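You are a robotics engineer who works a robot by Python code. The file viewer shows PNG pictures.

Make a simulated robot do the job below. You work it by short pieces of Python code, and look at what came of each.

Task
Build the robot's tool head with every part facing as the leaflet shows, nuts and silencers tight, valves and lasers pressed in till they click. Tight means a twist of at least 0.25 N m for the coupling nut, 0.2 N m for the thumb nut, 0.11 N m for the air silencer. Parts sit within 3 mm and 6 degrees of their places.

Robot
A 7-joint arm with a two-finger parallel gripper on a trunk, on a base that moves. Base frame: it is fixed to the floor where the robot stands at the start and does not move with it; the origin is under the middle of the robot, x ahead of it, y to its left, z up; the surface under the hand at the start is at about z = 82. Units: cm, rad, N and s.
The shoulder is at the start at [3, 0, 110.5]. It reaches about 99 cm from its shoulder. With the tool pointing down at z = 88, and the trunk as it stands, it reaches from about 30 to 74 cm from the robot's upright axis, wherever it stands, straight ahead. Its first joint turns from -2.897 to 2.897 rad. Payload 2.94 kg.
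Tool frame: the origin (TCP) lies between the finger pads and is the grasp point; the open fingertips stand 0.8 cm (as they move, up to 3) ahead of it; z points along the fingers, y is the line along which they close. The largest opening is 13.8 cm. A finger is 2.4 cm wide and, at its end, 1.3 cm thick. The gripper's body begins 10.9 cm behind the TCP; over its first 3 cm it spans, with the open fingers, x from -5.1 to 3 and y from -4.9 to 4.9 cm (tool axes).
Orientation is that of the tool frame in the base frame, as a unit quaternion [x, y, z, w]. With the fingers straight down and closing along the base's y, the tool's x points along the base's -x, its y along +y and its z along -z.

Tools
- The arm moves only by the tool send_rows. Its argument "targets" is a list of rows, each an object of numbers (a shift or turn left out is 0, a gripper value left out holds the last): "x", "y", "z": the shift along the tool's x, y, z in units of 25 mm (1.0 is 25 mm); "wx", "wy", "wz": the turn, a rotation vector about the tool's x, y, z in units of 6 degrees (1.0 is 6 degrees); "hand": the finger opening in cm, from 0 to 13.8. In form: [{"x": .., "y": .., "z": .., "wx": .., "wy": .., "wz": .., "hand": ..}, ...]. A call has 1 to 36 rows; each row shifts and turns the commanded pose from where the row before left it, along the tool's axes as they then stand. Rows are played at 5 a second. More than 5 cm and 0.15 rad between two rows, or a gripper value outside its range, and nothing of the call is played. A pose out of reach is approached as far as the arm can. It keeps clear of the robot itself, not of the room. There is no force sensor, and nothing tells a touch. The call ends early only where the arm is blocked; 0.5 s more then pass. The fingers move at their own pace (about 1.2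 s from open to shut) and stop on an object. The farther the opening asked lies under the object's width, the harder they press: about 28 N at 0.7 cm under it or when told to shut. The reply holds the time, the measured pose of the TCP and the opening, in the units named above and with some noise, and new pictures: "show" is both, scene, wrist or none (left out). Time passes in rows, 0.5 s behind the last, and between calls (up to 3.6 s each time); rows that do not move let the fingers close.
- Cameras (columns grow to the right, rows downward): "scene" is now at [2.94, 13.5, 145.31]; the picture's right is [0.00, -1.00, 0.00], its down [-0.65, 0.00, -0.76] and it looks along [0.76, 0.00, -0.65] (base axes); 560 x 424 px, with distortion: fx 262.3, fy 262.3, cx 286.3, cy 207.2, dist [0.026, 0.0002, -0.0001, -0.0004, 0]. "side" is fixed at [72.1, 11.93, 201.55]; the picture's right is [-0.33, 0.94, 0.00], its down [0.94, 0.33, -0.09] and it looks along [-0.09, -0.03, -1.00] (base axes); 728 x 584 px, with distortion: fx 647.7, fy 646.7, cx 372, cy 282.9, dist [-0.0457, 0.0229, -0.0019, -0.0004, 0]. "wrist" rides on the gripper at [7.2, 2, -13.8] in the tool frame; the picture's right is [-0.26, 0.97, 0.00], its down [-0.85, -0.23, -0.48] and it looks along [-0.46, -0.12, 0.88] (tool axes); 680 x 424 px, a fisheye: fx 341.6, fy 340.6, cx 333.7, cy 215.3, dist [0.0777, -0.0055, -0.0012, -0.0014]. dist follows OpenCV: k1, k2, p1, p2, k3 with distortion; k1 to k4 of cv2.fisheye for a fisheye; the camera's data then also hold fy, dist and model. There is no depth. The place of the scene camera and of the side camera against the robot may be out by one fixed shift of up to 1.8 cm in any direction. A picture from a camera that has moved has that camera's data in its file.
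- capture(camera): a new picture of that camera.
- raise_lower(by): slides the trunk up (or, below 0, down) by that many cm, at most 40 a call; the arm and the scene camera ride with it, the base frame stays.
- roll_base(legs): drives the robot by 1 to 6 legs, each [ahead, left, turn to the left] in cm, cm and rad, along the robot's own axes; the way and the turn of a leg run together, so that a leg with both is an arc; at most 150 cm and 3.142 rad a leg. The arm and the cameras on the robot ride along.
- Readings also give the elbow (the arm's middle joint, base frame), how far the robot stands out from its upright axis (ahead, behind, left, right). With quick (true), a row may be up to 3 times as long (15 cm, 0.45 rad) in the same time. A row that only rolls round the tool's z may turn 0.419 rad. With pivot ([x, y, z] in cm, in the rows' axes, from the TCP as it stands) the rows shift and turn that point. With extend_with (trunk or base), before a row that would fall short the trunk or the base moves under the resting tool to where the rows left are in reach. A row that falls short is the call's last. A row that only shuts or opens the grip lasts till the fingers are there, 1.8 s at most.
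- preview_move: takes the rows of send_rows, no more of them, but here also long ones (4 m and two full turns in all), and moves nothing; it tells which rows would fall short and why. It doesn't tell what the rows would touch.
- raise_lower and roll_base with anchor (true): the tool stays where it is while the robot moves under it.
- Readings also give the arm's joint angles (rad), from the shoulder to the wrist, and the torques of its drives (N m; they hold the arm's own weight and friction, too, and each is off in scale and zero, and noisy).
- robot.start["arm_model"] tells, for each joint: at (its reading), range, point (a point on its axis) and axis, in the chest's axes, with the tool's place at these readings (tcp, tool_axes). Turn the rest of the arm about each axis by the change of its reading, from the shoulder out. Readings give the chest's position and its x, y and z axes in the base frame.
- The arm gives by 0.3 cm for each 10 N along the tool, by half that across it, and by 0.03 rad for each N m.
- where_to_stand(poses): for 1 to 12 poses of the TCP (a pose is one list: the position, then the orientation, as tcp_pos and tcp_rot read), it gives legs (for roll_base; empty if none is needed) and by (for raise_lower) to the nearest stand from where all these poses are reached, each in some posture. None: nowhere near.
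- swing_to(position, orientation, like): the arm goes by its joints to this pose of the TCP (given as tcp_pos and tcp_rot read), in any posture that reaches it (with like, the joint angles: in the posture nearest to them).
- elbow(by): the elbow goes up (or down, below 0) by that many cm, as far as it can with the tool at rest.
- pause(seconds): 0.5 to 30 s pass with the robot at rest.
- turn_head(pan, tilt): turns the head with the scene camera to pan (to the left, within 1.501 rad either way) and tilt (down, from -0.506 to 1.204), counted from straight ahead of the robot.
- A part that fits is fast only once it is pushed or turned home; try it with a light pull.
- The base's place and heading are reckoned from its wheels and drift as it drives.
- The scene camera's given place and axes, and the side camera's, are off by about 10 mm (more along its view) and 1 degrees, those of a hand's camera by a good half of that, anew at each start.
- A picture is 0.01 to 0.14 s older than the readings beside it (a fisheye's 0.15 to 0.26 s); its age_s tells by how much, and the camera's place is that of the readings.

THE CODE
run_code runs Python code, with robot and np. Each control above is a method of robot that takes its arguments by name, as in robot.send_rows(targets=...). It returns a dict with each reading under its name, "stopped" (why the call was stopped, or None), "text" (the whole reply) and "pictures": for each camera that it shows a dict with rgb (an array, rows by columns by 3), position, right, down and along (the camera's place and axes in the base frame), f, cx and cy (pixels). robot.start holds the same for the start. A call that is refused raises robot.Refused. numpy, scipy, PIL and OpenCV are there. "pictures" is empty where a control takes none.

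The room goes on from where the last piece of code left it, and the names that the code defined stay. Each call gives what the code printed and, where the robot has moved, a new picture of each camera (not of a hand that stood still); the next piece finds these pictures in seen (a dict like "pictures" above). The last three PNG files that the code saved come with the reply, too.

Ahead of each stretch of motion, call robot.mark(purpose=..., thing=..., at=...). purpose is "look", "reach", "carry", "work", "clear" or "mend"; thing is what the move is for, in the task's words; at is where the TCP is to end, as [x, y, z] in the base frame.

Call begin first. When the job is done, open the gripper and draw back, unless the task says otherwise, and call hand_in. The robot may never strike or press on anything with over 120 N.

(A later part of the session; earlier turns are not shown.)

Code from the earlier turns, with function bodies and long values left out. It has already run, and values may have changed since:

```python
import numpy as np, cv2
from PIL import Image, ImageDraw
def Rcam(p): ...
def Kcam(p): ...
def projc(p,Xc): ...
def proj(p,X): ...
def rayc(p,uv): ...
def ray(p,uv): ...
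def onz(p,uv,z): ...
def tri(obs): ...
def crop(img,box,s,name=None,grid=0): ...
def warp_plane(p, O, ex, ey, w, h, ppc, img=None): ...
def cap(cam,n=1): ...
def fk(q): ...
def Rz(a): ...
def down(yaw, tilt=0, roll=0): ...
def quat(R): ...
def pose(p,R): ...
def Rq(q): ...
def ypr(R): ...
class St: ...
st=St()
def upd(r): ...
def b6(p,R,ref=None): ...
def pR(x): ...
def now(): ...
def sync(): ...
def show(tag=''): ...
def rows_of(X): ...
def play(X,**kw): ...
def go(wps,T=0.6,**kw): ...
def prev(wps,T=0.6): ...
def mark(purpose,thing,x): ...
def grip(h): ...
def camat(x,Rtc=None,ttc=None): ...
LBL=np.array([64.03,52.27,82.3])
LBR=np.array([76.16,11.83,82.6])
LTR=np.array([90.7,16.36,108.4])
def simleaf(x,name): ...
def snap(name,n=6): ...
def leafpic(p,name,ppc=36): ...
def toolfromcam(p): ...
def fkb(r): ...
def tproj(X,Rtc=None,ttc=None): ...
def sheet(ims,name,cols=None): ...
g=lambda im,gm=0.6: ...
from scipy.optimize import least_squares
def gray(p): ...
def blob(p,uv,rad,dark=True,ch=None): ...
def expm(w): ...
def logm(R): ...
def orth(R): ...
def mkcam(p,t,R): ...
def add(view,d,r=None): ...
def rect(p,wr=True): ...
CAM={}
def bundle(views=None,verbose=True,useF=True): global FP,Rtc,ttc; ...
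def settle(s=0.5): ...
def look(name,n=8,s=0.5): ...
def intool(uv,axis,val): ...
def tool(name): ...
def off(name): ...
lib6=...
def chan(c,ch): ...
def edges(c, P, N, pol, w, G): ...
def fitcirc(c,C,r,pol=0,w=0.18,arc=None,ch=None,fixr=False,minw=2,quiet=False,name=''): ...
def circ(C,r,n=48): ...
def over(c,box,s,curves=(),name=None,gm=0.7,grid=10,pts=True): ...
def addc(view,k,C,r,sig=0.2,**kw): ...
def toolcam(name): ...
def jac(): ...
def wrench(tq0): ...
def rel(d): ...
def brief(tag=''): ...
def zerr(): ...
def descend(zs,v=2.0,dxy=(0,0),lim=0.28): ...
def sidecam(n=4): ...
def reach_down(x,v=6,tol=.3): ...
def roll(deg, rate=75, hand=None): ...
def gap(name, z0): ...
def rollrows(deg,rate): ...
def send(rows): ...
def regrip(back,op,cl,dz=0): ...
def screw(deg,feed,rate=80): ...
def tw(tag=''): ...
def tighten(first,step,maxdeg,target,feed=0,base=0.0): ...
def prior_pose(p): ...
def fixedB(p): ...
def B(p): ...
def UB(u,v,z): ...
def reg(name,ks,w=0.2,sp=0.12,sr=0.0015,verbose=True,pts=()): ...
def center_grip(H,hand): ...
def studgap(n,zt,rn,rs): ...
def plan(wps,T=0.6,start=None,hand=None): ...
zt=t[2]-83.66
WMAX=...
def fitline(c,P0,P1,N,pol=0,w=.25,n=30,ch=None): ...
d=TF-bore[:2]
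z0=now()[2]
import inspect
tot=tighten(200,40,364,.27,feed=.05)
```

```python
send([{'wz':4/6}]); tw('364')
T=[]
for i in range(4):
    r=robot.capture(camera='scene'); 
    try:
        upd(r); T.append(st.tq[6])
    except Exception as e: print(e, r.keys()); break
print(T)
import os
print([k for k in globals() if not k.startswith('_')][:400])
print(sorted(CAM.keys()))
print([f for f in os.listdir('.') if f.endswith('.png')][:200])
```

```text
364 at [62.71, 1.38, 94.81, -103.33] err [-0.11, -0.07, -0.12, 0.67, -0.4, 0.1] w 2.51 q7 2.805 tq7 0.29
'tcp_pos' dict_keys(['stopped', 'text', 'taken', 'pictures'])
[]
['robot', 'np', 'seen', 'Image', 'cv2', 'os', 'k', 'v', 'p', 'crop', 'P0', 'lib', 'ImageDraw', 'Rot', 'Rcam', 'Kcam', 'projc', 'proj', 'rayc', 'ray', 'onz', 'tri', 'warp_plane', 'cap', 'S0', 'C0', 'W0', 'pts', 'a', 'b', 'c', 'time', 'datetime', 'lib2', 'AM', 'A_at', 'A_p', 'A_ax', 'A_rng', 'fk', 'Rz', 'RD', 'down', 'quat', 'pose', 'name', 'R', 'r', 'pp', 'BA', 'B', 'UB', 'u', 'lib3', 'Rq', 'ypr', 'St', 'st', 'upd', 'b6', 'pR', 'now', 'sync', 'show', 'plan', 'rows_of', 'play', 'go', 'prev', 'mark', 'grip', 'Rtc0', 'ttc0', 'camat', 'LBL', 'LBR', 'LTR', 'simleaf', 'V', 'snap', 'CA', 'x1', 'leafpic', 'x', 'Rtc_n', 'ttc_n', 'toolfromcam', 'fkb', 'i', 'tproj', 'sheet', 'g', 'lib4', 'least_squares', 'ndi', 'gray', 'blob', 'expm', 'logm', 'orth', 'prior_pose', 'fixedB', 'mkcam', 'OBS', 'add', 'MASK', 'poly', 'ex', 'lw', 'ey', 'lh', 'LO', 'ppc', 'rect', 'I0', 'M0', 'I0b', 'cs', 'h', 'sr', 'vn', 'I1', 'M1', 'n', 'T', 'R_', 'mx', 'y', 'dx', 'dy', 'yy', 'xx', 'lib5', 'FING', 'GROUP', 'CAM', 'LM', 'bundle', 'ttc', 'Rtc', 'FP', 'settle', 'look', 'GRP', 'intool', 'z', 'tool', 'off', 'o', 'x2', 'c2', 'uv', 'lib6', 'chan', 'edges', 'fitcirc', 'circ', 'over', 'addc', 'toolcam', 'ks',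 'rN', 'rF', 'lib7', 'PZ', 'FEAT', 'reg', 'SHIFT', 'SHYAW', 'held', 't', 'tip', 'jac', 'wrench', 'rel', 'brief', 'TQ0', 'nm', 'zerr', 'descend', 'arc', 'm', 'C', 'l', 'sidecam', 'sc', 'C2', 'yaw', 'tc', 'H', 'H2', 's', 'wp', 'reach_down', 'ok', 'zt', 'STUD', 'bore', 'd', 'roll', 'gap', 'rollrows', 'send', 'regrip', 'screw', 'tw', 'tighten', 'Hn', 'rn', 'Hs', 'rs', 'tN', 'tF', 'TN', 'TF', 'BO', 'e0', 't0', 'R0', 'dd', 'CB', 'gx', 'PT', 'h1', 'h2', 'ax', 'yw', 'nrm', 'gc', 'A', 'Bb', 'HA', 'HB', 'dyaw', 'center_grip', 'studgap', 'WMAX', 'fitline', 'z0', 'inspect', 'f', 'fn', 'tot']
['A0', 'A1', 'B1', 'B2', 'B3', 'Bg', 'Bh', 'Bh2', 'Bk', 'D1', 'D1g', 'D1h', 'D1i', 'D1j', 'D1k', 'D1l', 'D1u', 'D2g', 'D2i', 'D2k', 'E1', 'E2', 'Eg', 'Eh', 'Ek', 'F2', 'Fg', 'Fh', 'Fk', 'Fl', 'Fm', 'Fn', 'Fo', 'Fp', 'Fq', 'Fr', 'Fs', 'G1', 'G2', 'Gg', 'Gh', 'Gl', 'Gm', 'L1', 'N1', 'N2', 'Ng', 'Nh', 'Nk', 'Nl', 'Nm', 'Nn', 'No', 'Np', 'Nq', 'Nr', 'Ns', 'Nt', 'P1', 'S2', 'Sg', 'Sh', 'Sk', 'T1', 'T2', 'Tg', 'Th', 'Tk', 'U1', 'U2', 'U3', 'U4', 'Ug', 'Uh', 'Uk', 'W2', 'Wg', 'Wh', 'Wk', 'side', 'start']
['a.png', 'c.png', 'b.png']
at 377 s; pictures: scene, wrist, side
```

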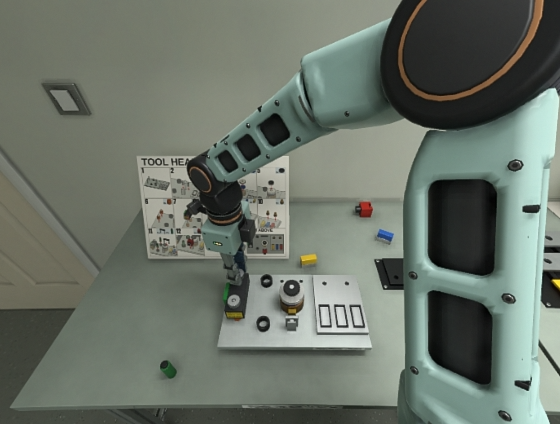

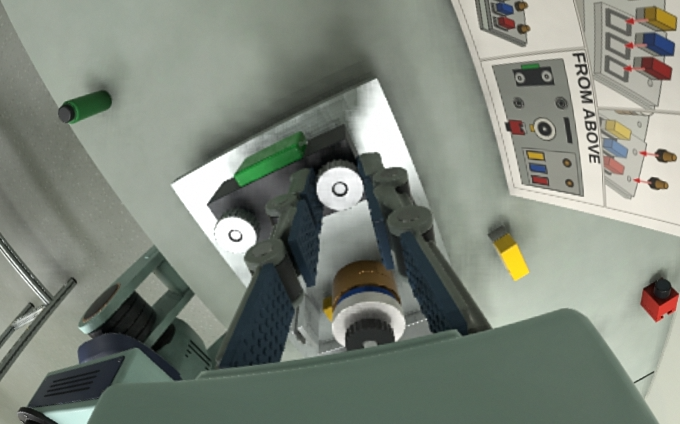

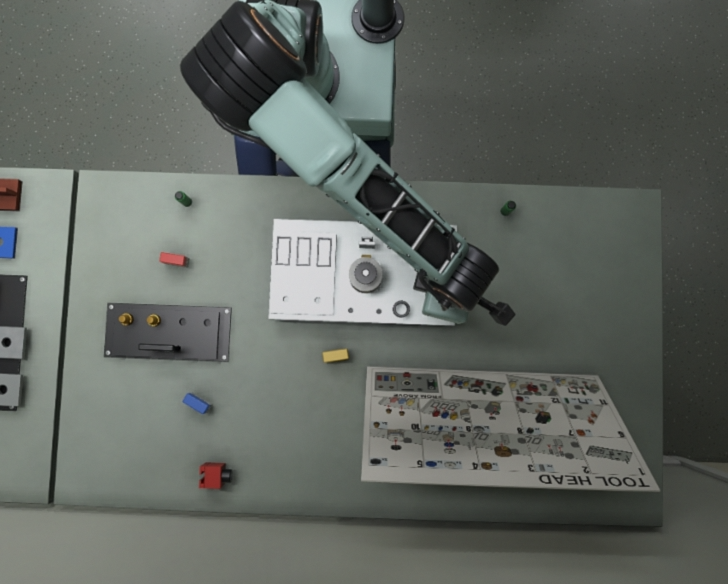

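```python
def views(X,names=None,rad=4,minpx=0):
    out=[]
    for n in (names or CAM):
        c=CAM[n]
        try: uv=proj(c,np.array(X,float))[0]
        except Exception as e: continue
        d=np.array(X)-np.array(c['position']); 
        if d@np.array(c['along'])<=0: continue
        H_,W_=c['rgb'].shape[:2]
        if 15<uv[0]<W_-15 and 15<uv[1]<H_-15 and (n=='side' or uv[1]<350):
            out.append((np.linalg.norm(d),n,uv.round(0)))
    return sorted(out,key=lambda a:a[0])
print(CAM['U4'].keys())
def cropat(n,X,rad=4,size=300,curves=(),gm=.8,label=True):
    c=CAM[n]; uv=proj(c,np.array(X,float))[0]; dist=np.linalg.norm(np.array(X)-np.array(c['position'])); r=max(6,int(rad*c['f']/dist))
    box=(int(uv[0])-r,int(uv[1])-r,int(uv[0])+r,int(uv[1])+r)
    im=over(c,box,size/(2*r),curves,None,gm,grid=10 if r<50 else 20,pts=False)
    if label: ImageDraw.Draw(im).text((size//2,size-12),n,fill=(255,0,255))
    return im
for X in [(74,-15.6,83.5),(83,-40,83.5),(57,-45.5,83.5),(55.5,-22,87.6)]:
    print(X,[(round(d),n,u.tolist()) for d,n,u in views(X)][:25])
```

```text
dict_keys(['f', 'fy', 'cx', 'cy', 'dist', 'model', 'rgb', 'position', 'right', 'down', 'along'])
(74, -15.6, 83.5) [(20, 'B3', [496.0, 99.0]), (20, 'Bg', [495.0, 98.0]), (25, 'B2', [456.0, 84.0]), (26, 'B1', [465.0, 44.0]), (26, 'D2k', [547.0, 150.0]), (28, 'D1l', [547.0, 198.0]), (28, 'D1k', [546.0, 197.0]), (28, 'D2i', [533.0, 142.0]), (29, 'D1j', [542.0, 192.0]), (29, 'Nt', [503.0, 38.0]), (29, 'Nn', [495.0, 27.0]), (30, 'D1i', [535.0, 186.0]), (31, 'Bk', [331.0, 321.0]), (33, 'Uk', [331.0, 304.0]), (33, 'D1h', [508.0, 166.0]), (33, 'Nm', [193.0, 215.0]), (34, 'Wk', [331.0, 297.0]), (34, 'Sk', [190.0, 320.0]), (36, 'Fk', [604.0, 74.0]), (36, 'Fl', [604.0, 74.0]), (36, 'Uh', [332.0, 275.0]), (36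, 'Wh', [331.0, 275.0]), (36, 'Bh2', [330.0, 275.0]), (36, 'U3', [521.0, 234.0]), (36, 'U2', [519.0, 234.0])]
(83, -40, 83.5) [(23, 'D2g', [562.0, 57.0]), (24, 'D1g', [566.0, 129.0]), (27, 'D1u', [537.0, 116.0]), (28, 'B3', [175.0, 311.0]), (28, 'Bg', [175.0, 311.0]), (29, 'D1', [524.0, 109.0]), (29, 'Gg', [66.0, 264.0]), (29, 'G2', [66.0, 264.0]), (31, 'B1', [191.0, 221.0]), (32, 'B2', [200.0, 266.0]), (33, 'G1', [105.0, 223.0]), (42, 'A1', [298.0, 301.0]), (46, 'D2k', [599.0, 337.0]), (47, 'D2i', [589.0, 325.0]), (50, 'D1i', [584.0, 344.0]), (52, 'D1h', [566.0, 320.0]), (57, 'U3', [604.0, 331.0]), (57, 'U2', [602.0, 331.0]), (57, 'Gm', [600.0, 333.0]), (58, 'U4', [584.0, 348.0]), (59, 'Sh', [106.0, 344.0]), (60, 'Fo', [621.0, 326.0]), (60, 'Fq', [603.0, 346.0]), (60, 'Fr', [602.0, 346.0]), (94, 'A0', [73.0, 306.0])]
(57, -45.5, 83.5) [(21, 'Sg', [489.0, 195.0]), (21, 'S2', [489.0, 195.0]), (25, 'D2g', [183.0, 238.0]), (26, 'D1g', [210.0, 288.0]), (26, 'E2', [276.0, 324.0]), (26, 'Eg', [276.0, 324.0]), (29, 'D1u', [222.0, 260.0]), (31, 'D1', [231.0, 243.0]), (32, 'E1', [285.0, 262.0]), (35, 'B2', [21.0, 18.0]), (35, 'A1', [158.0, 107.0]), (44, 'Uk', [16.0, 225.0]), (44, 'Wk', [23.0, 221.0]), (45, 'Nr', [649.0, 202.0]), (46, 'Np', [621.0, 247.0]), (46, 'Uh', [42.0, 206.0]), (46, 'Wh', [43.0, 206.0]), (46, 'Bh2', [41.0, 207.0]), (46, 'Bh', [44.0, 206.0]), (48, 'Nn', [553.0, 317.0]), (48, 'Nt', [542.0, 328.0]), (49, 'P1', [106.0, 271.0]), (58, 'Fl', [626.0, 308.0]), (58, 'Fk', [626.0, 308.0]), (59, 'Fh', [621.0, 303.0])]
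(55.5, -22, 87.6) [(22, 'Bk', [143.0, 170.0]), (24, 'Uk', [159.0, 157.0]), (24, 'Ns', [471.0, 34.0]), (24, 'Nq', [469.0, 35.0]), (24, 'D2k', [317.0, 319.0]), (25, 'Wk', [166.0, 153.0]), (25, 'Nl', [493.0, 87.0]), (26, 'Nk', [491.0, 87.0]), (26, 'D2i', [319.0, 299.0]), (26, 'No', [502.0, 116.0]), (27, 'Nh', [484.0, 86.0]), (27, 'D1j', [332.0, 343.0]), (28, 'Uh', [185.0, 138.0]), (28, 'Nr', [476.0, 219.0]), (28, 'Wh', [185.0, 139.0]), (28, 'Bh2', [183.0, 140.0]), (28, 'Bh', [186.0, 138.0]), (28, 'Np', [460.0, 238.0]), (28, 'D1i', [334.0, 331.0]), (29, 'Nt', [414.0, 272.0]), (29, 'Nn', [420.0, 265.0]), (31, 'P1', [202.0, 171.0]), (31, 'Tk', [41.0, 258.0]), (31, 'D1h', [331.0, 295.0]), (33, 'Ek', [39.0, 210.0])]
at 377 s; pictures: none, as the robot has not moved
```

```python
ims=[cropat(n,(74,-15.6,83.5),4,330) for n in ['B3','B2','B1','D2k','Bk','Nm','U3','side']]
sheet(ims,'a.png',4)
ims=[cropat(n,(83,-40,83.5),4,330) for n in ['D2g','B3','G2','side']]+[cropat(n,(57,-45.5,83.5),4,330) for n in ['S2','D2g','E2','side']]
sheet(ims,'b.png',4)
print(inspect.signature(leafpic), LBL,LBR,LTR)
c=CAM['U3']; im=over(c,(570,0,680,130),7,(),None,1.0,grid=0,pts=False) if False else Image.fromarray(c['rgb'].astype(np.uint8)).crop((560,0,680,130)).resize((840,910),Image.LANCZOS)
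im.save('c.png')
```

```text
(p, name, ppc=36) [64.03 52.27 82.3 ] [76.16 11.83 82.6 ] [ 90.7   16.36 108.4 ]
at 377 s; pictures: a.png, b.png, c.png
```

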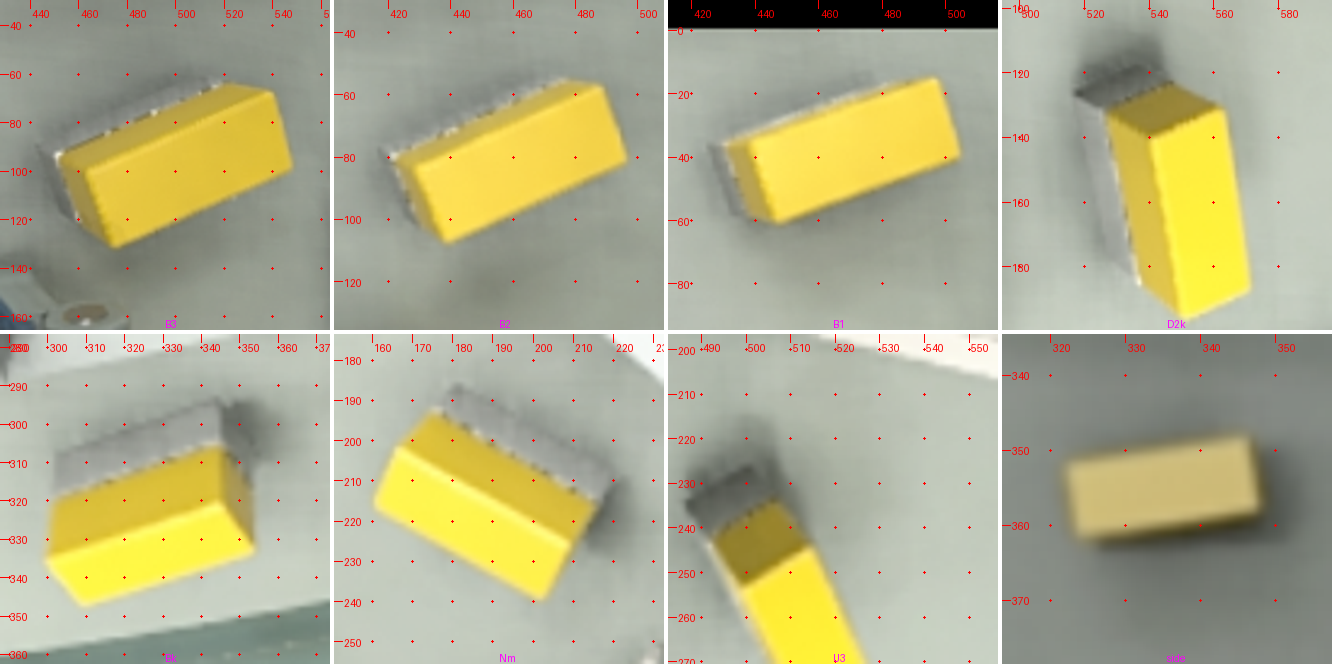

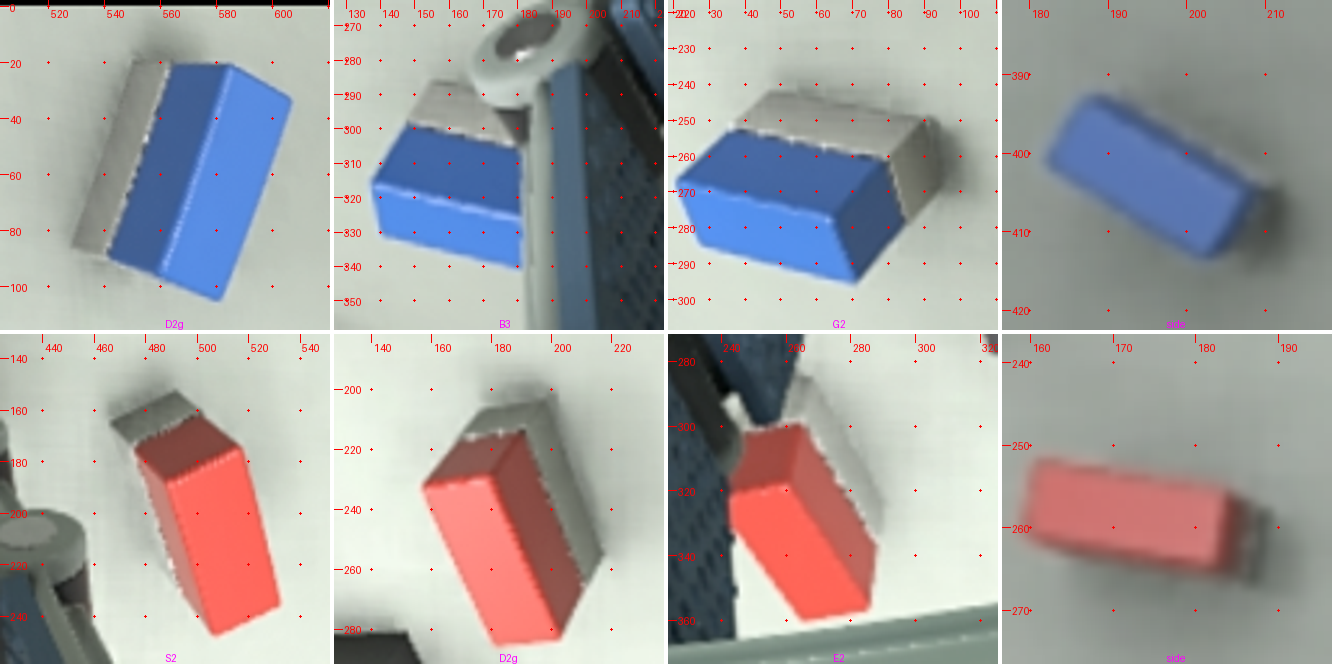

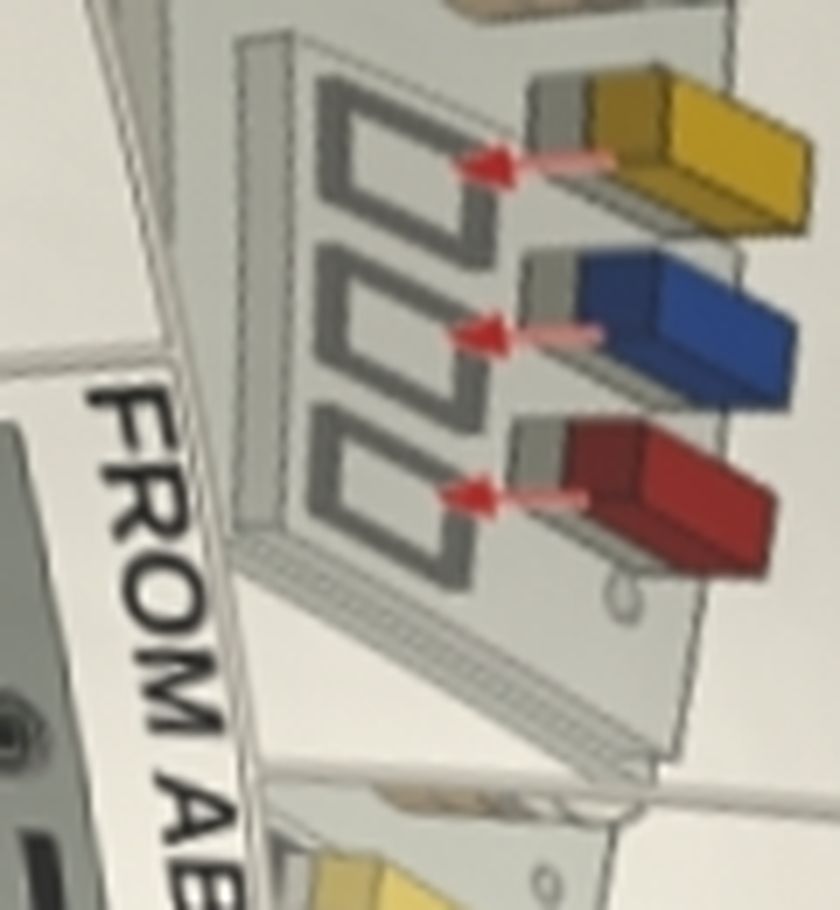

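```python
def rectpts(u,v,a,L,W,z):
    e=np.array([np.cos(np.radians(a)),np.sin(np.radians(a)),0]); n=np.array([-e[1],e[0],0]); C=np.array([u,v,z])
    return np.array([C+e*L/2+n*W/2,C-e*L/2+n*W/2,C-e*L/2-n*W/2,C+e*L/2-n*W/2])
def rectcurve(*p):
    P=rectpts(*p); return np.concatenate([np.linspace(P[i],P[(i+1)%4],12) for i in range(4)])
def fitrect(obs,x0,fix=None):
    x0=np.array(x0,float); free=[i for i in range(6) if not fix or i not in fix]
    def res(y):
        x=x0.copy(); x[free]=y; P=rectpts(*x); out=[]
        for n,U in obs:
            c=CAM[n] if isinstance(n,str) else n
            pu=proj(c,P)
            for uv in U: out.append(pu[np.argmin(np.linalg.norm(pu-uv,axis=1))]-uv)
        return np.ravel(out)
    q=least_squares(res,x0[free],loss='soft_l1'); x=x0.copy(); x[free]=q.x; print(x.round(3),'res',q.fun.round(1).tolist()); return x
YV=fitrect([('B3',[(463,99.5),(540,68),(548.5,98.5),(474.5,131.5)]),('B2',[(426.5,82.5),(488,56.5),(496.5,81.5),(437.5,108)]),('D2k',[(540.5,140),(564,131),(572,187),(551.5,197)]),('Bk',[(299.5,335),(345,320),(354,332.5),(309,347.5)]),('Nm',[(167,201.5),(208.5,226),(202,239.5),(160.5,216)])],[74,-15.6,100,4.2,1.7,85])
BV=fitrect([('D2g',[(586,20.5),(607.5,33.5),(581.5,105.5),(560,96)]),('G2',[(21,266),(65,276.5),(71,295.5),(28,284.5)]),('side',[(187.5,392.2),(208,404.5),(203,413.5),(182,401)])],[83,-40,60,4.2,1.7,85])
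RV=fitrect([('S2',[(488.5,187),(517,174),(532.5,235.5),(507,248)]),('D2g',[(157,231.5),(178.5,228),(203,283),(181,285)]),('side',[(160.5,251.2),(183.8,255.5),(182.5,265.3),(158.5,261.5)])],[57,-45.5,80,4.2,1.7,85])
print(onz(CAM['Bk'],(345,305.5),83.2), tri([(CAM['Bk'],(345,305.5)),(CAM['Nm'],(215,216))]), tri([(CAM['Bk'],(344.5,294)),(CAM['Nm'],(219,209))]))
ims=[cropat(n,(55.5,-22,87.6),7,660) for n in ['Bk','D2k','Nr','Nt']]
sheet(ims,'a.png',2)
```

```text
[ 73.562 -15.868 100.592   4.295   1.73   85.525] res [0.1, -0.3, 0.3, -1.8, 0.2, 0.4, -0.2, 0.1, 0.0, 0.9, -1.9, 0.4, -1.9, 0.1, -1.0, -0.3, 0.3, 0.6, -0.7, -0.3, -0.4, 0.0, -0.8, -0.4, 0.1, 0.9, 0.5, 1.0, 0.2, 1.0, 0.4, 0.1, -0.2, 0.3, 1.3, 0.1, 0.5, 0.4, 0.2, 0.4]
[ 82.831 -40.093  61.743   4.236   1.653  85.822] res [-0.5, -0.0, -0.0, -0.3, 0.0, -0.0, -0.6, -0.4, -0.2, 0.7, -0.1, 0.7, 0.6, 0.1, 0.1, 0.1, -0.8, -0.0, -0.9, 0.1, -0.8, -0.8, -0.2, -0.7]
[ 57.423 -45.899  83.055   4.31    1.668  85.559] res [0.0, 0.2, -0.2, -0.5, -0.1, 0.0, 0.0, -0.2, -0.7, 0.0, 0.8, 0.4, -0.1, 0.4, 0.2, 0.2, 0.3, 0.7, 0.4, 0.2, -0.1, -0.6, 0.5, -0.5]
[ 72.78273116 -14.02176322  83.2       ] (array([ 72.52581598, -13.96060435,  83.4775131 ]), [array([0., 0.]), array([ 0., -0.])]) (array([ 72.66467406, -13.97978893,  81.85908028]), [array([0.3, 0.3]), array([ 0. , -0.3])])
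at 377 s; pictures: a.png
```

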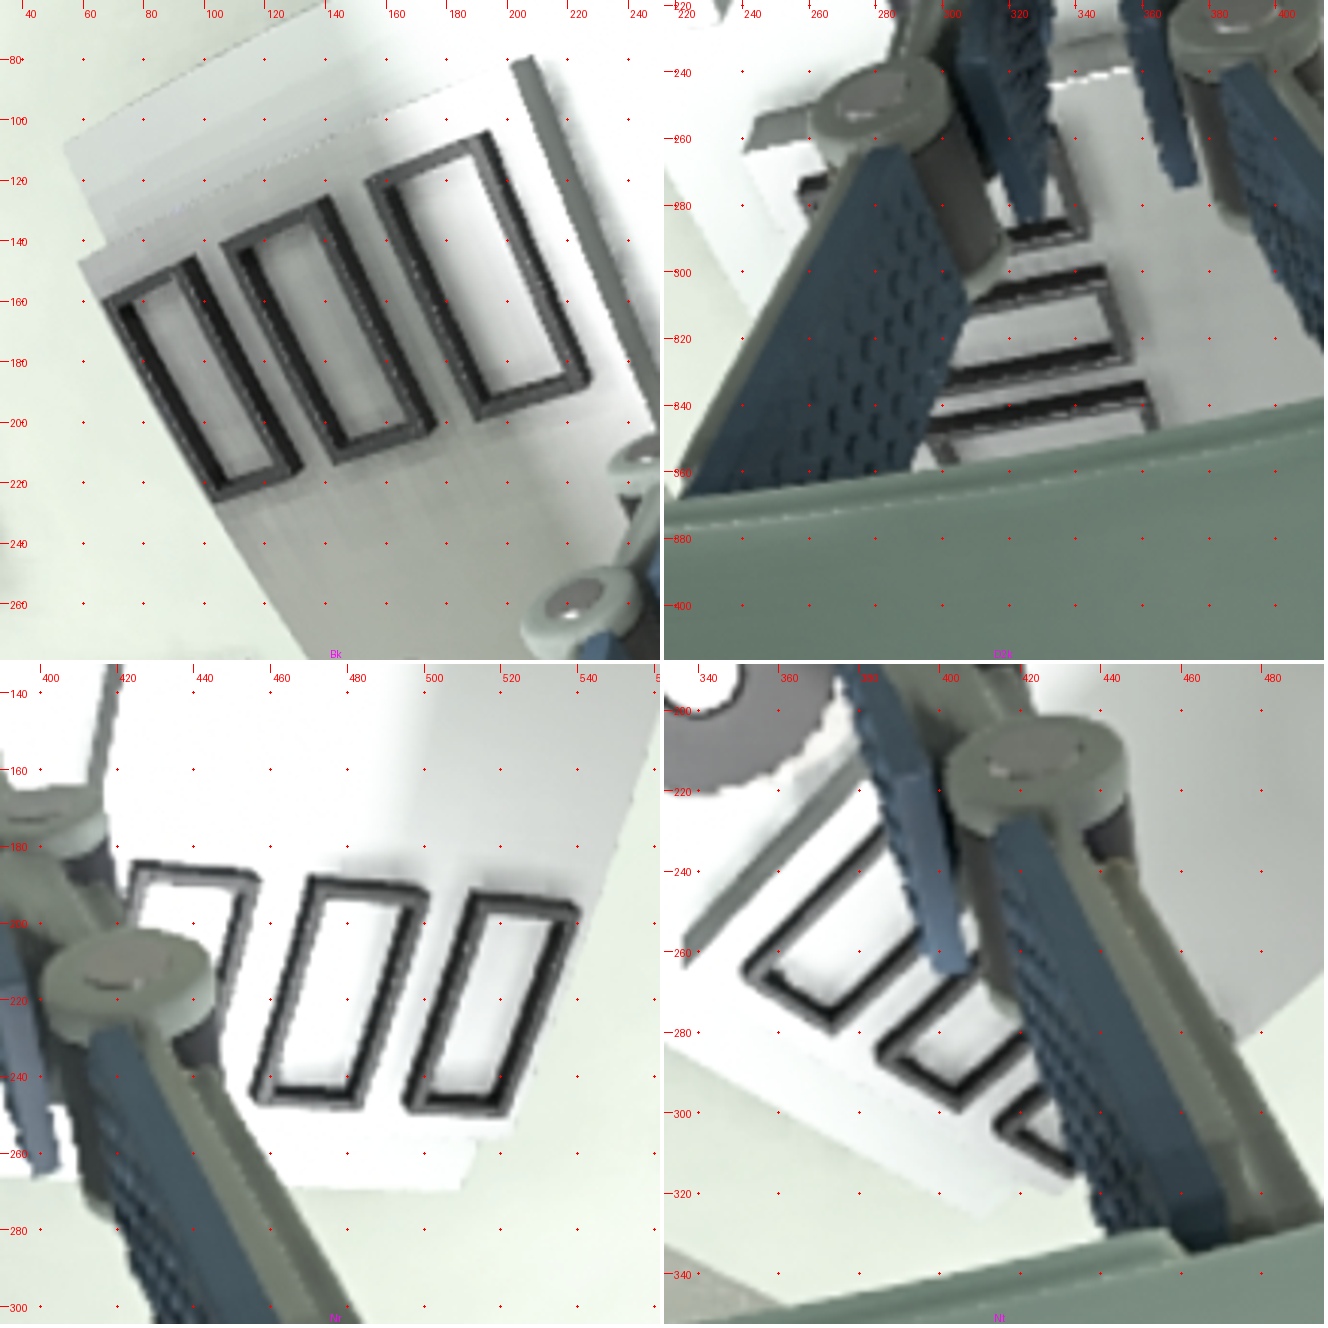

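```python
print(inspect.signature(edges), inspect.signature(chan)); print(lib6[:1800])
ims=[cropat(n,(55.5,-21.5,87.6),7,440) for n in ['Uk','Nl','Nk','No','Nh','Uh','Bh','P1','Ns']]
sheet(ims,'a.png',3)
```

```text
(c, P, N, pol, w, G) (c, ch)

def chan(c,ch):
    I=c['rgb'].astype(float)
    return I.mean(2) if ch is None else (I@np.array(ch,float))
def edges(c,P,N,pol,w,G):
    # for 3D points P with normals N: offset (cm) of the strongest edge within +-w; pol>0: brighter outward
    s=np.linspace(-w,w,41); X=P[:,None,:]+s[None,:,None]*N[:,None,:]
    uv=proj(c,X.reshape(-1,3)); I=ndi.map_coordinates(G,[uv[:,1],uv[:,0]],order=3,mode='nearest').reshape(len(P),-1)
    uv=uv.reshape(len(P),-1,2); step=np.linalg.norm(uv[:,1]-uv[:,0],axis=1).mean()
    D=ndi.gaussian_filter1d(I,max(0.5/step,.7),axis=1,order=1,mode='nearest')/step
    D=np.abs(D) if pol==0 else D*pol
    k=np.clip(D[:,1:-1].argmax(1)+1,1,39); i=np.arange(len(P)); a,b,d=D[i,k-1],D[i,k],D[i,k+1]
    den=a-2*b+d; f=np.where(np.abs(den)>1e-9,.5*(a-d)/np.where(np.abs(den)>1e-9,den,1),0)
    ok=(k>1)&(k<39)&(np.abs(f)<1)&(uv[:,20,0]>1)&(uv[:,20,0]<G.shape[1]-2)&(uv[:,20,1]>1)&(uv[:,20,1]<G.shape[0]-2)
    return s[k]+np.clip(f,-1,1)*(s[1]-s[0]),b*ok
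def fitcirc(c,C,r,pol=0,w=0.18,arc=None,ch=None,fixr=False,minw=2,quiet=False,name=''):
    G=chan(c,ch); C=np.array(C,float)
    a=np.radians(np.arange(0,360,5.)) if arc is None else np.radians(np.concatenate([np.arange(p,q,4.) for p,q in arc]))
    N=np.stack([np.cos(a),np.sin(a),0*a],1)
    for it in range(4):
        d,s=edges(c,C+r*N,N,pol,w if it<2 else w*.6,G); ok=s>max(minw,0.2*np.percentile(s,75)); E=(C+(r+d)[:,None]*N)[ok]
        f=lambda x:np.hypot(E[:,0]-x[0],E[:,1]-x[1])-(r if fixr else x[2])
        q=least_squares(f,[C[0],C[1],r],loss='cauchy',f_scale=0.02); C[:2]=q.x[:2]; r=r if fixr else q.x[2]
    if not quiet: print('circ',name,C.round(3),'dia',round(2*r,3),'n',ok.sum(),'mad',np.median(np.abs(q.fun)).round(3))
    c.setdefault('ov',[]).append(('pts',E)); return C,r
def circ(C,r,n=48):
at 377 s; pictures: a.png
```

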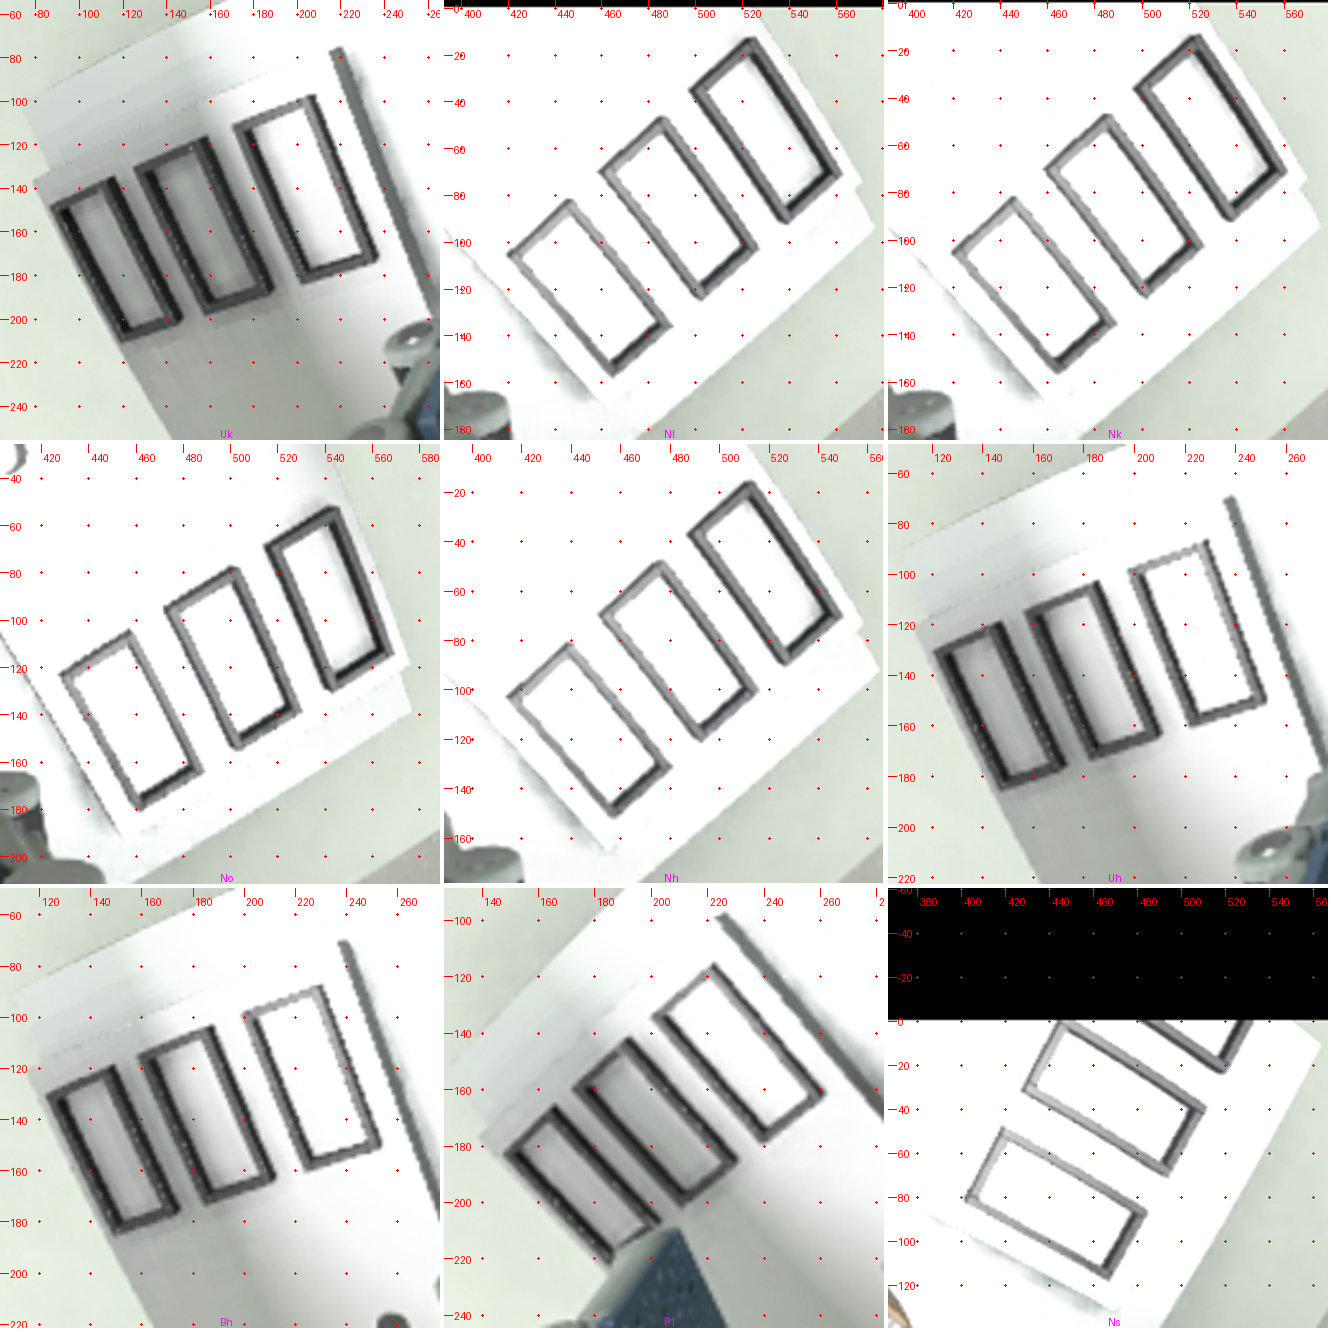

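```python
def pocket_edges(pp,campos,ks=(0,1,2),n=8):
    # pp: u0,v0,pitch,Lin,Win,t,ztop,zfl ; returns list of (P,N,pol)
    u0,v0,pi,L,W,t,zt,zf=pp; E=[]
    for k in ks:
        vc=v0-(k-1)*pi
        for ax,sg in [(0,1),(0,-1),(1,1),(1,-1)]:
            half=(L/2,W/2); N=np.zeros(3); N[ax]=sg; C=np.array([u0,vc,0.]); o=1-ax
            s=np.linspace(-1,1,n if ax==1 else n//2)*(half[o]-.4)
            for outer in (0,1):
                P=np.tile(C,(len(s),1)); P[:,ax]+=sg*(half[ax]+outer*t); P[:,o]+=s
                outside=(campos[ax]-P[0,ax])*sg>0
                P[:,2]=(zf if outside else zt) if outer else (zt if outside else zf)
                E.append((P,np.tile(N,(len(s),1)),1 if outer else -1))
    return np.concatenate([e[0] for e in E]),np.concatenate([e[1] for e in E]),np.concatenate([[e[2]]*len(e[0]) for e in E])
def meas(c,P,N,pol,w,ch=None):
    G=chan(c,ch); d=np.zeros(len(P)); s=d.copy()
    for pl in set(pol):
        m=pol==pl; d[m],s[m]=edges(c,P[m],N[m],pl,w,G)
    uv=proj(c,P+d[:,None]*N); T=np.cross(N,[0,0,1]); t2=proj(c,P+d[:,None]*N+.05*T)-uv; nn=np.stack([-t2[:,1],t2[:,0]],1); nn/=np.linalg.norm(nn,axis=1)[:,None]
    return uv,nn,s
def shifted(c,x):
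    d=dict(c); R=expm(x[3:6]) if len(x)>3 else np.eye(3); d['position']=np.array(c['position'])+x[:3]
    for k in('right','down','along'): d[k]=R@np.array(c[k])
    return d
names=['Bk','Uk','Nl','Nk','No','Nh','Uh','Bh','Wh','Wk']
pp=np.array([55.5,-22.0,3.5,4.45,1.85,.3,87.85,87.36]); D=np.zeros((len(names),3))
for it,w in enumerate([.3,.22,.16,.13]):
    M=[]
    for n,d in zip(names,D):
        c=shifted(CAM[n],d); P,N,pol=pocket_edges(pp,c['position']); M.append(meas(c,P,N,pol,w))
    def res(x):
        out=[x[8:]/np.tile([.1,.1,.06],len(names))*.2]
        for i,n in enumerate(names):
            c=shifted(CAM[n],x[8+3*i:11+3*i]); P,N,pol=pocket_edges(x[:8],c['position']); uv,nn,s=M[i]
            out.append(((proj(c,P)-uv)*nn).sum(1)*(s>12)*.3)
        return np.concatenate(out)
    q=least_squares(res,np.r_[pp,D.ravel()],loss='soft_l1',f_scale=.1); pp=q.x[:8]; D=q.x[8:].reshape(-1,3)
    print(pp.round(3),np.median(abs(q.fun))/.3)
print(dict(zip(names,D.round(2).tolist())))
def pocketcurves(pp):
    u0,v0,pi,L,W,t,zt,zf=pp
    return [rectcurve(u0,v0-(k-1)*pi,0,L+o*2*t,W+o*2*t,zt) for k in range(3) for o in (0,1)]
CAM['t1']=shifted(CAM['Bk'],D[0]); CAM['t2']=shifted(CAM['Nl'],D[2])
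sheet([cropat(n,(55.5,-21.8,87.6),7,660,pocketcurves(pp)) for n in('t1','t2')],'a.png'); del CAM['t1'],CAM['t2']
```

```text
[ 55.522 -22.097   3.601   4.547   1.942   0.254  87.945  87.379] 0.1415937688357428
[ 55.52  -22.095   3.607   4.549   1.952   0.249  87.961  87.38 ] 0.12788429399566253
[ 55.52  -22.096   3.607   4.549   1.952   0.25   87.961  87.379] 0.12898124775481873
[ 55.52  -22.096   3.607   4.549   1.952   0.25   87.961  87.379] 0.12946421139995332
{'Bk': [-0.01, 0.02, 0.01], 'Uk': [-0.0, 0.01, 0.01], 'Nl': [0.01, 0.0, -0.01], 'Nk': [-0.01, 0.04, -0.09], 'No': [0.02, -0.17, -0.02], 'Nh': [-0.01, -0.01, 0.03], 'Uh': [-0.0, 0.01, 0.01], 'Bh': [-0.01, -0.04, 0.0], 'Wh': [0.01, 0.0, -0.01], 'Wk': [0.01, 0.01, 0.02]}
at 377 s; pictures: a.png
```

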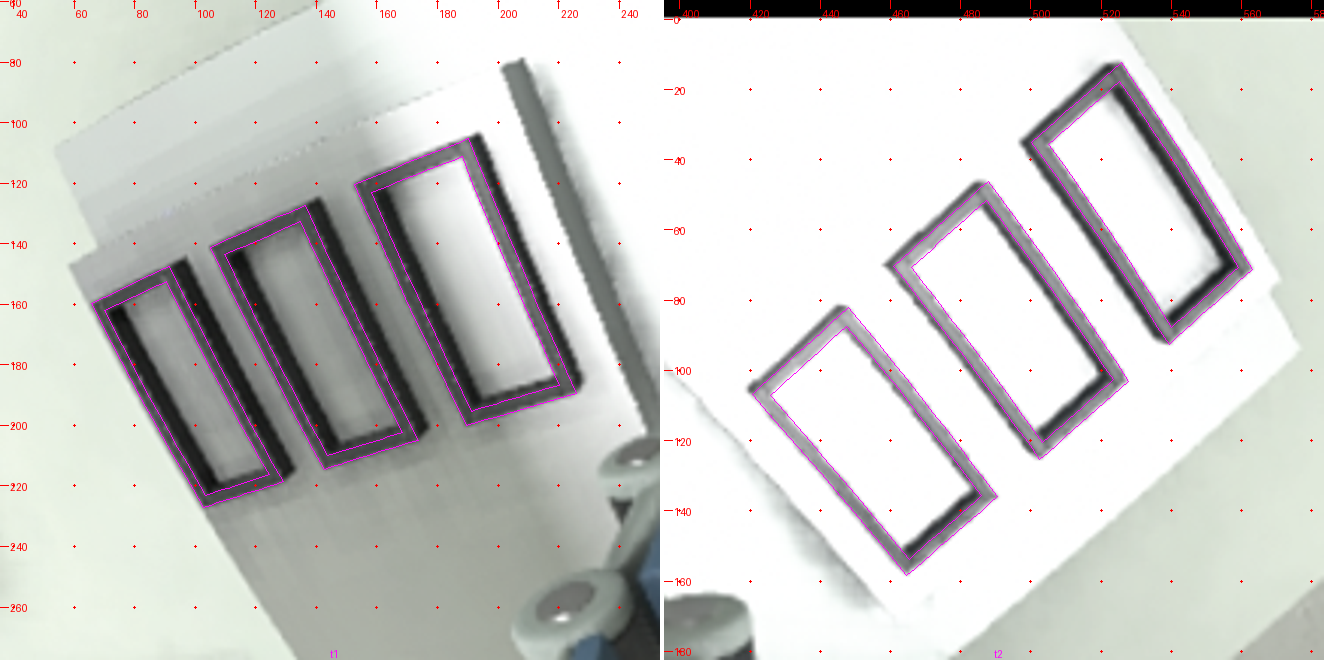

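```python
PP=pp.copy(); print(WMAX)
x=rel([0,0,3.2]); g=np.array([73.6,-15.85,86.3,10.6,0,0])
mark('clear','thumb nut',x)
grip(4.4)
mark('reach','yellow valve',g)
w1=np.array([64.5,-1.5,99.2,-88,0,0]); h=g.copy(); h[2]=91.5; w2=np.array([71.5,-13.5,97,-2,0,0])
wps=[(x,12),(w1,25,5.0),(w2,25,6.6),(h,16),(g,7)]
prev(wps)
go(wps); show(); look('Y1')
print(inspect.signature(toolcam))
cropat('Y1',(73.56,-15.87,85),6,700,[rectcurve(*YV)]).save('a.png')
```

```text
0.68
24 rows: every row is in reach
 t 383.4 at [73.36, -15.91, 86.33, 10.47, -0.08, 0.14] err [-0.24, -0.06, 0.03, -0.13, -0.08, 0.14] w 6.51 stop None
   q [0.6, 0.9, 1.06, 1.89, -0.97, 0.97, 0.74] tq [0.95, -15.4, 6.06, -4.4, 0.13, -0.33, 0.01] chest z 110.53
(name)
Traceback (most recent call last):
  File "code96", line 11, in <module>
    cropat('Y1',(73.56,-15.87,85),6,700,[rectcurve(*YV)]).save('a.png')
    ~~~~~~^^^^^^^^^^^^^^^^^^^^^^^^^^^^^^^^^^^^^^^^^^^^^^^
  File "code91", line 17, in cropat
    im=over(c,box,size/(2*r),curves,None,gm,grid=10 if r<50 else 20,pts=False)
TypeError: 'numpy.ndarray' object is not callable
at 384 s; pictures: scene, wrist, side
```

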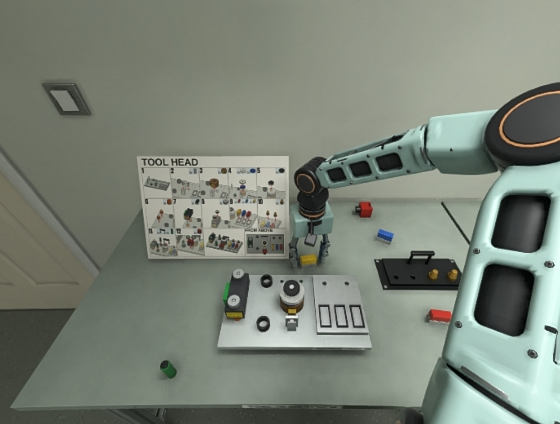

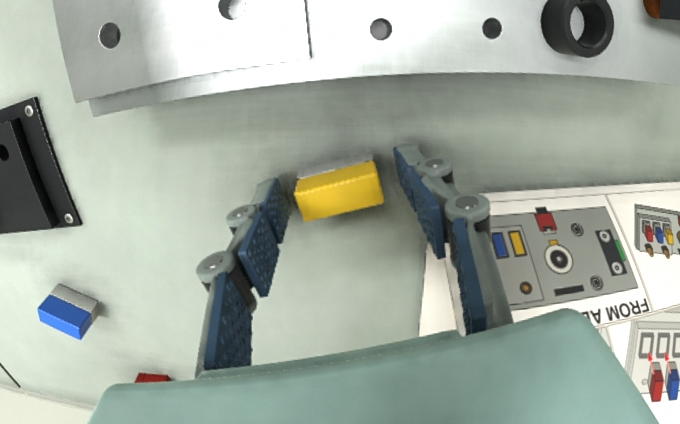

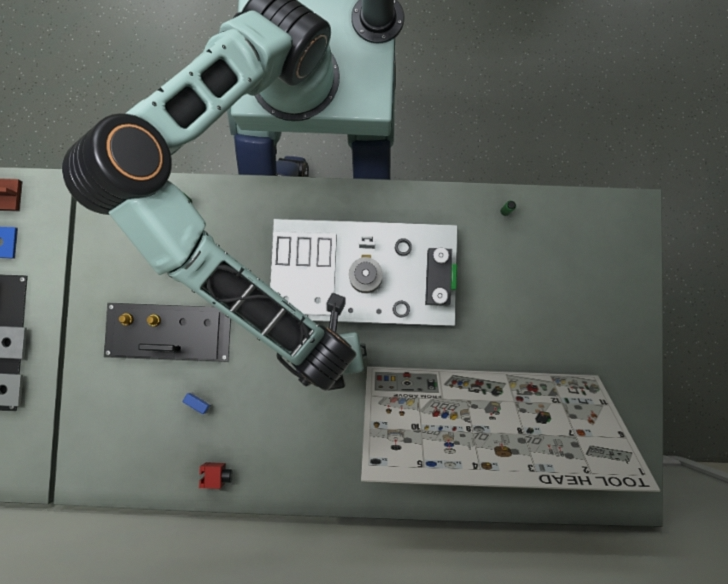

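```python
def gam_(I,gm): return (255*(np.clip(np.asarray(I,float),0,255)/255)**gm).astype(np.uint8)
exec(lib6[lib6.index('def over('):lib6.index('def addc(')].replace("g(c['rgb'],gm)","gam_(c['rgb'],gm)"))
def fitbox(c,x0,free=(0,1,2,3,4),ch=None,w=(.35,.2,.12),sides=(0,1,2,3),quiet=False,pol=-1):
    # top face rectangle; x0=u,v,a,L,W,z
    x=np.array(x0,float); free=list(free)
    def model(x):
        Pc=rectpts(*x); P=[];N=[]
        for i in sides:
            a,b=Pc[i],Pc[(i+1)%4]; L=np.linalg.norm(b-a); n=int(L*6); t=np.linspace(.2/L,1-.2/L,n); P.append(a+t[:,None]*(b-a)); m=(a+b)/2-Pc.mean(0); N.append(np.tile(m/np.linalg.norm(m),(n,1)))
        return np.concatenate(P),np.concatenate(N)
    for ww in w:
        P,N=model(x); uv,nn,s=meas(c,P,N,np.full(len(P),pol),ww,ch)
        def res(y):
            z=x.copy(); z[free]=y; return ((proj(c,model(z)[0])-uv)*nn).sum(1)*(s>4)
        q=least_squares(res,x[free],loss='cauchy',f_scale=.3); x[free]=q.x
    if not quiet: print('box',x.round(3),'mad',np.median(abs(q.fun)).round(2),'n',(s>4).sum(),len(s))
    return x
tc=toolcam('Y1'); zt=now()[2]-85.55
Hy=fitbox(tc,[-.2,0,90,4.3,1.7,zt],ch=(.5,.5,0))
CAM['t']=tc; cropat('t',(0,0,zt+1),4.5,700,[rectcurve(*Hy)]).save('a.png'); del CAM['t']
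reg('Y1',['sR','hR','hL','rF'])
```

```text
Traceback (most recent call last):
  File "code98", line 19, in <module>
    Hy=fitbox(tc,[-.2,0,90,4.3,1.7,zt],ch=(.5,.5,0))
  File "code98", line 15, in fitbox
    q=least_squares(res,x[free],loss='cauchy',f_scale=.3); x[free]=q.x
  File "code98", line 14, in res
    z=x.copy(); z[free]=y; return ((proj(c,model(z)[0])-uv)*nn).sum(1)*(s>4)
                                    ~~~~~~~~~~~~~~~~~~~^~~
ValueError: operands could not be broadcast together with shapes (1278,2) (70,2)
at 384 s; pictures: none, as the robot has not moved
```

```python
def fitbox(c,x0,free=(0,1,2,3,4),ch=None,w=(.35,.2,.12),sides=(0,1,2,3),quiet=False,pol=-1):
    x=np.array(x0,float); free=list(free); Ls=[x0[3],x0[4],x0[3],x0[4]]
    def model(x):
        Pc=rectpts(*x); P=[];N=[]
        for i in sides:
            a,b=Pc[i],Pc[(i+1)%4]; L=Ls[i]; n=int(L*6); t=np.linspace(.2/L,1-.2/L,n); P.append(a+t[:,None]*(b-a)); m=(a+b)/2-Pc.mean(0); N.append(np.tile(m/np.linalg.norm(m),(n,1)))
        return np.concatenate(P),np.concatenate(N)
    for ww in w:
        P,N=model(x); uv,nn,s=meas(c,P,N,np.full(len(P),pol),ww,ch)
        def res(y):
            z=x.copy(); z[free]=y; return np.r_[((proj(c,model(z)[0])-uv)*nn).sum(1)*(s>3),.3*(z-x0)*[1,1,.05,1,1,1]]
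        q=least_squares(res,x[free],loss='soft_l1',f_scale=.3); x[free]=q.x
    if not quiet: print('box',x.round(3),'mad',np.median(abs(q.fun)).round(2),'n',(s>3).sum(),len(s))
    return x
tc=toolcam('Y1'); zt=now()[2]-85.55
Hy=fitbox(tc,[-.2,0,90,4.3,1.7,zt],ch=(1,1,-1))
CAM['t']=tc; cropat('t',(0,0,zt+1),4.5,700,[rectcurve(*Hy)]).save('a.png'); del CAM['t']
reg('Y1',['sR','hR','hL','rF'])
```

```text
box [-0.116 -0.085 90.153  4.373  1.791  0.8  ] mad 0.13 n 70 70
reg Y1 d [-0.07 -0.01 -0.09] [-0.08 -0.05 -0.08] res [[-0.1, -0.2], [0.1, 0.1], [0.3, 0.3], [-0.5, -0.2]] dr [ 0.02  0.02  0.02 -0.07]
   tool [ 73.396 -15.838  86.256] [10.56  0.06  0.06] off [-0.2   0.01 -0.04 -0.04  0.06  0.06]
at 384 s; pictures: a.png
```

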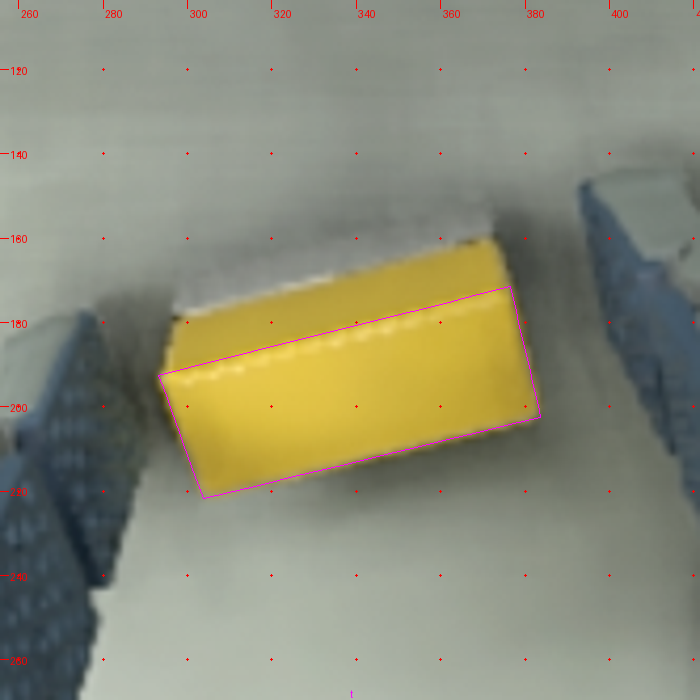

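```python
center_grip([0,Hy[1]],3.3); show('grip'); look('Yg',s=0); zg=now()[2]
tc=toolcam('Yg'); Hy=fitbox(tc,[-.12,0,90,4.3,1.7,zg-85.55],ch=(1,1,-1))
assert 4.0<st.w<4.5
# TCP height with the valve's foot on the pocket floor
ZF=PP[7]+(st.c[2]-81.97); print('ZF',ZF)
tg=np.array([PP[0],PP[1]+PP[2],ZF+1.15,90,0,0]); tg[:2]-=(down(90,0,0)@[Hy[0],Hy[1],0])[:2]
mark('carry','yellow valve',np.r_[tg[:2],ZF])
a=rel([0,0,4]); b=np.array([71.5,-17.2,94.6,28,0,0]); c_=tg.copy(); c_[2]=95.0; c_[0]+=1.0
wps=[(a,12),(b,16),(c_,20),(tg,6)]
prev(wps); go(wps); show(); look('Yh')
CAM['t']=toolcam('Yh'); Hy2=fitbox(CAM['t'],Hy,ch=(1,1,-1))
cropat('Yh',(55.5,-19.5,88),7,900,pocketcurves(PP)).save('a.png')
```

```text
grip t 384.8 at [73.29, -16.21, 86.21, 10.47, 0.03, 0.11] err [-0.33, -0.27, -0.09, -0.13, 0.03, 0.11] w 4.41 stop None
   q [0.6, 0.9, 1.06, 1.89, -0.97, 0.97, 0.74] tq [0.59, -15.34, 5.94, -4.15, 0.15, -0.22, -0.06] chest z 110.53
box [-0.058  0.    90.374  4.334  1.782  0.66 ] mad 0.2 n 70 70
ZF 91.70947384293295
17 rows: every row is in reach
 t 388.5 at [55.29, -18.63, 92.79, 89.69, 0.16, -0.02] err [-0.23, -0.08, -0.07, -0.31, 0.16, -0.02] w 4.41 stop None
   q [1.14, 0.89, 1.68, 2.45, -1.03, 1.12, -0.34] tq [0.61, -9.31, 5.28, -4.23, 0.07, -0.19, -0.07] chest z 110.63
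box [-0.038  0.024 88.888  4.338  1.733  0.66 ] mad 0.21 n 71 72
at 389 s; pictures: scene, wrist, side, a.png
```

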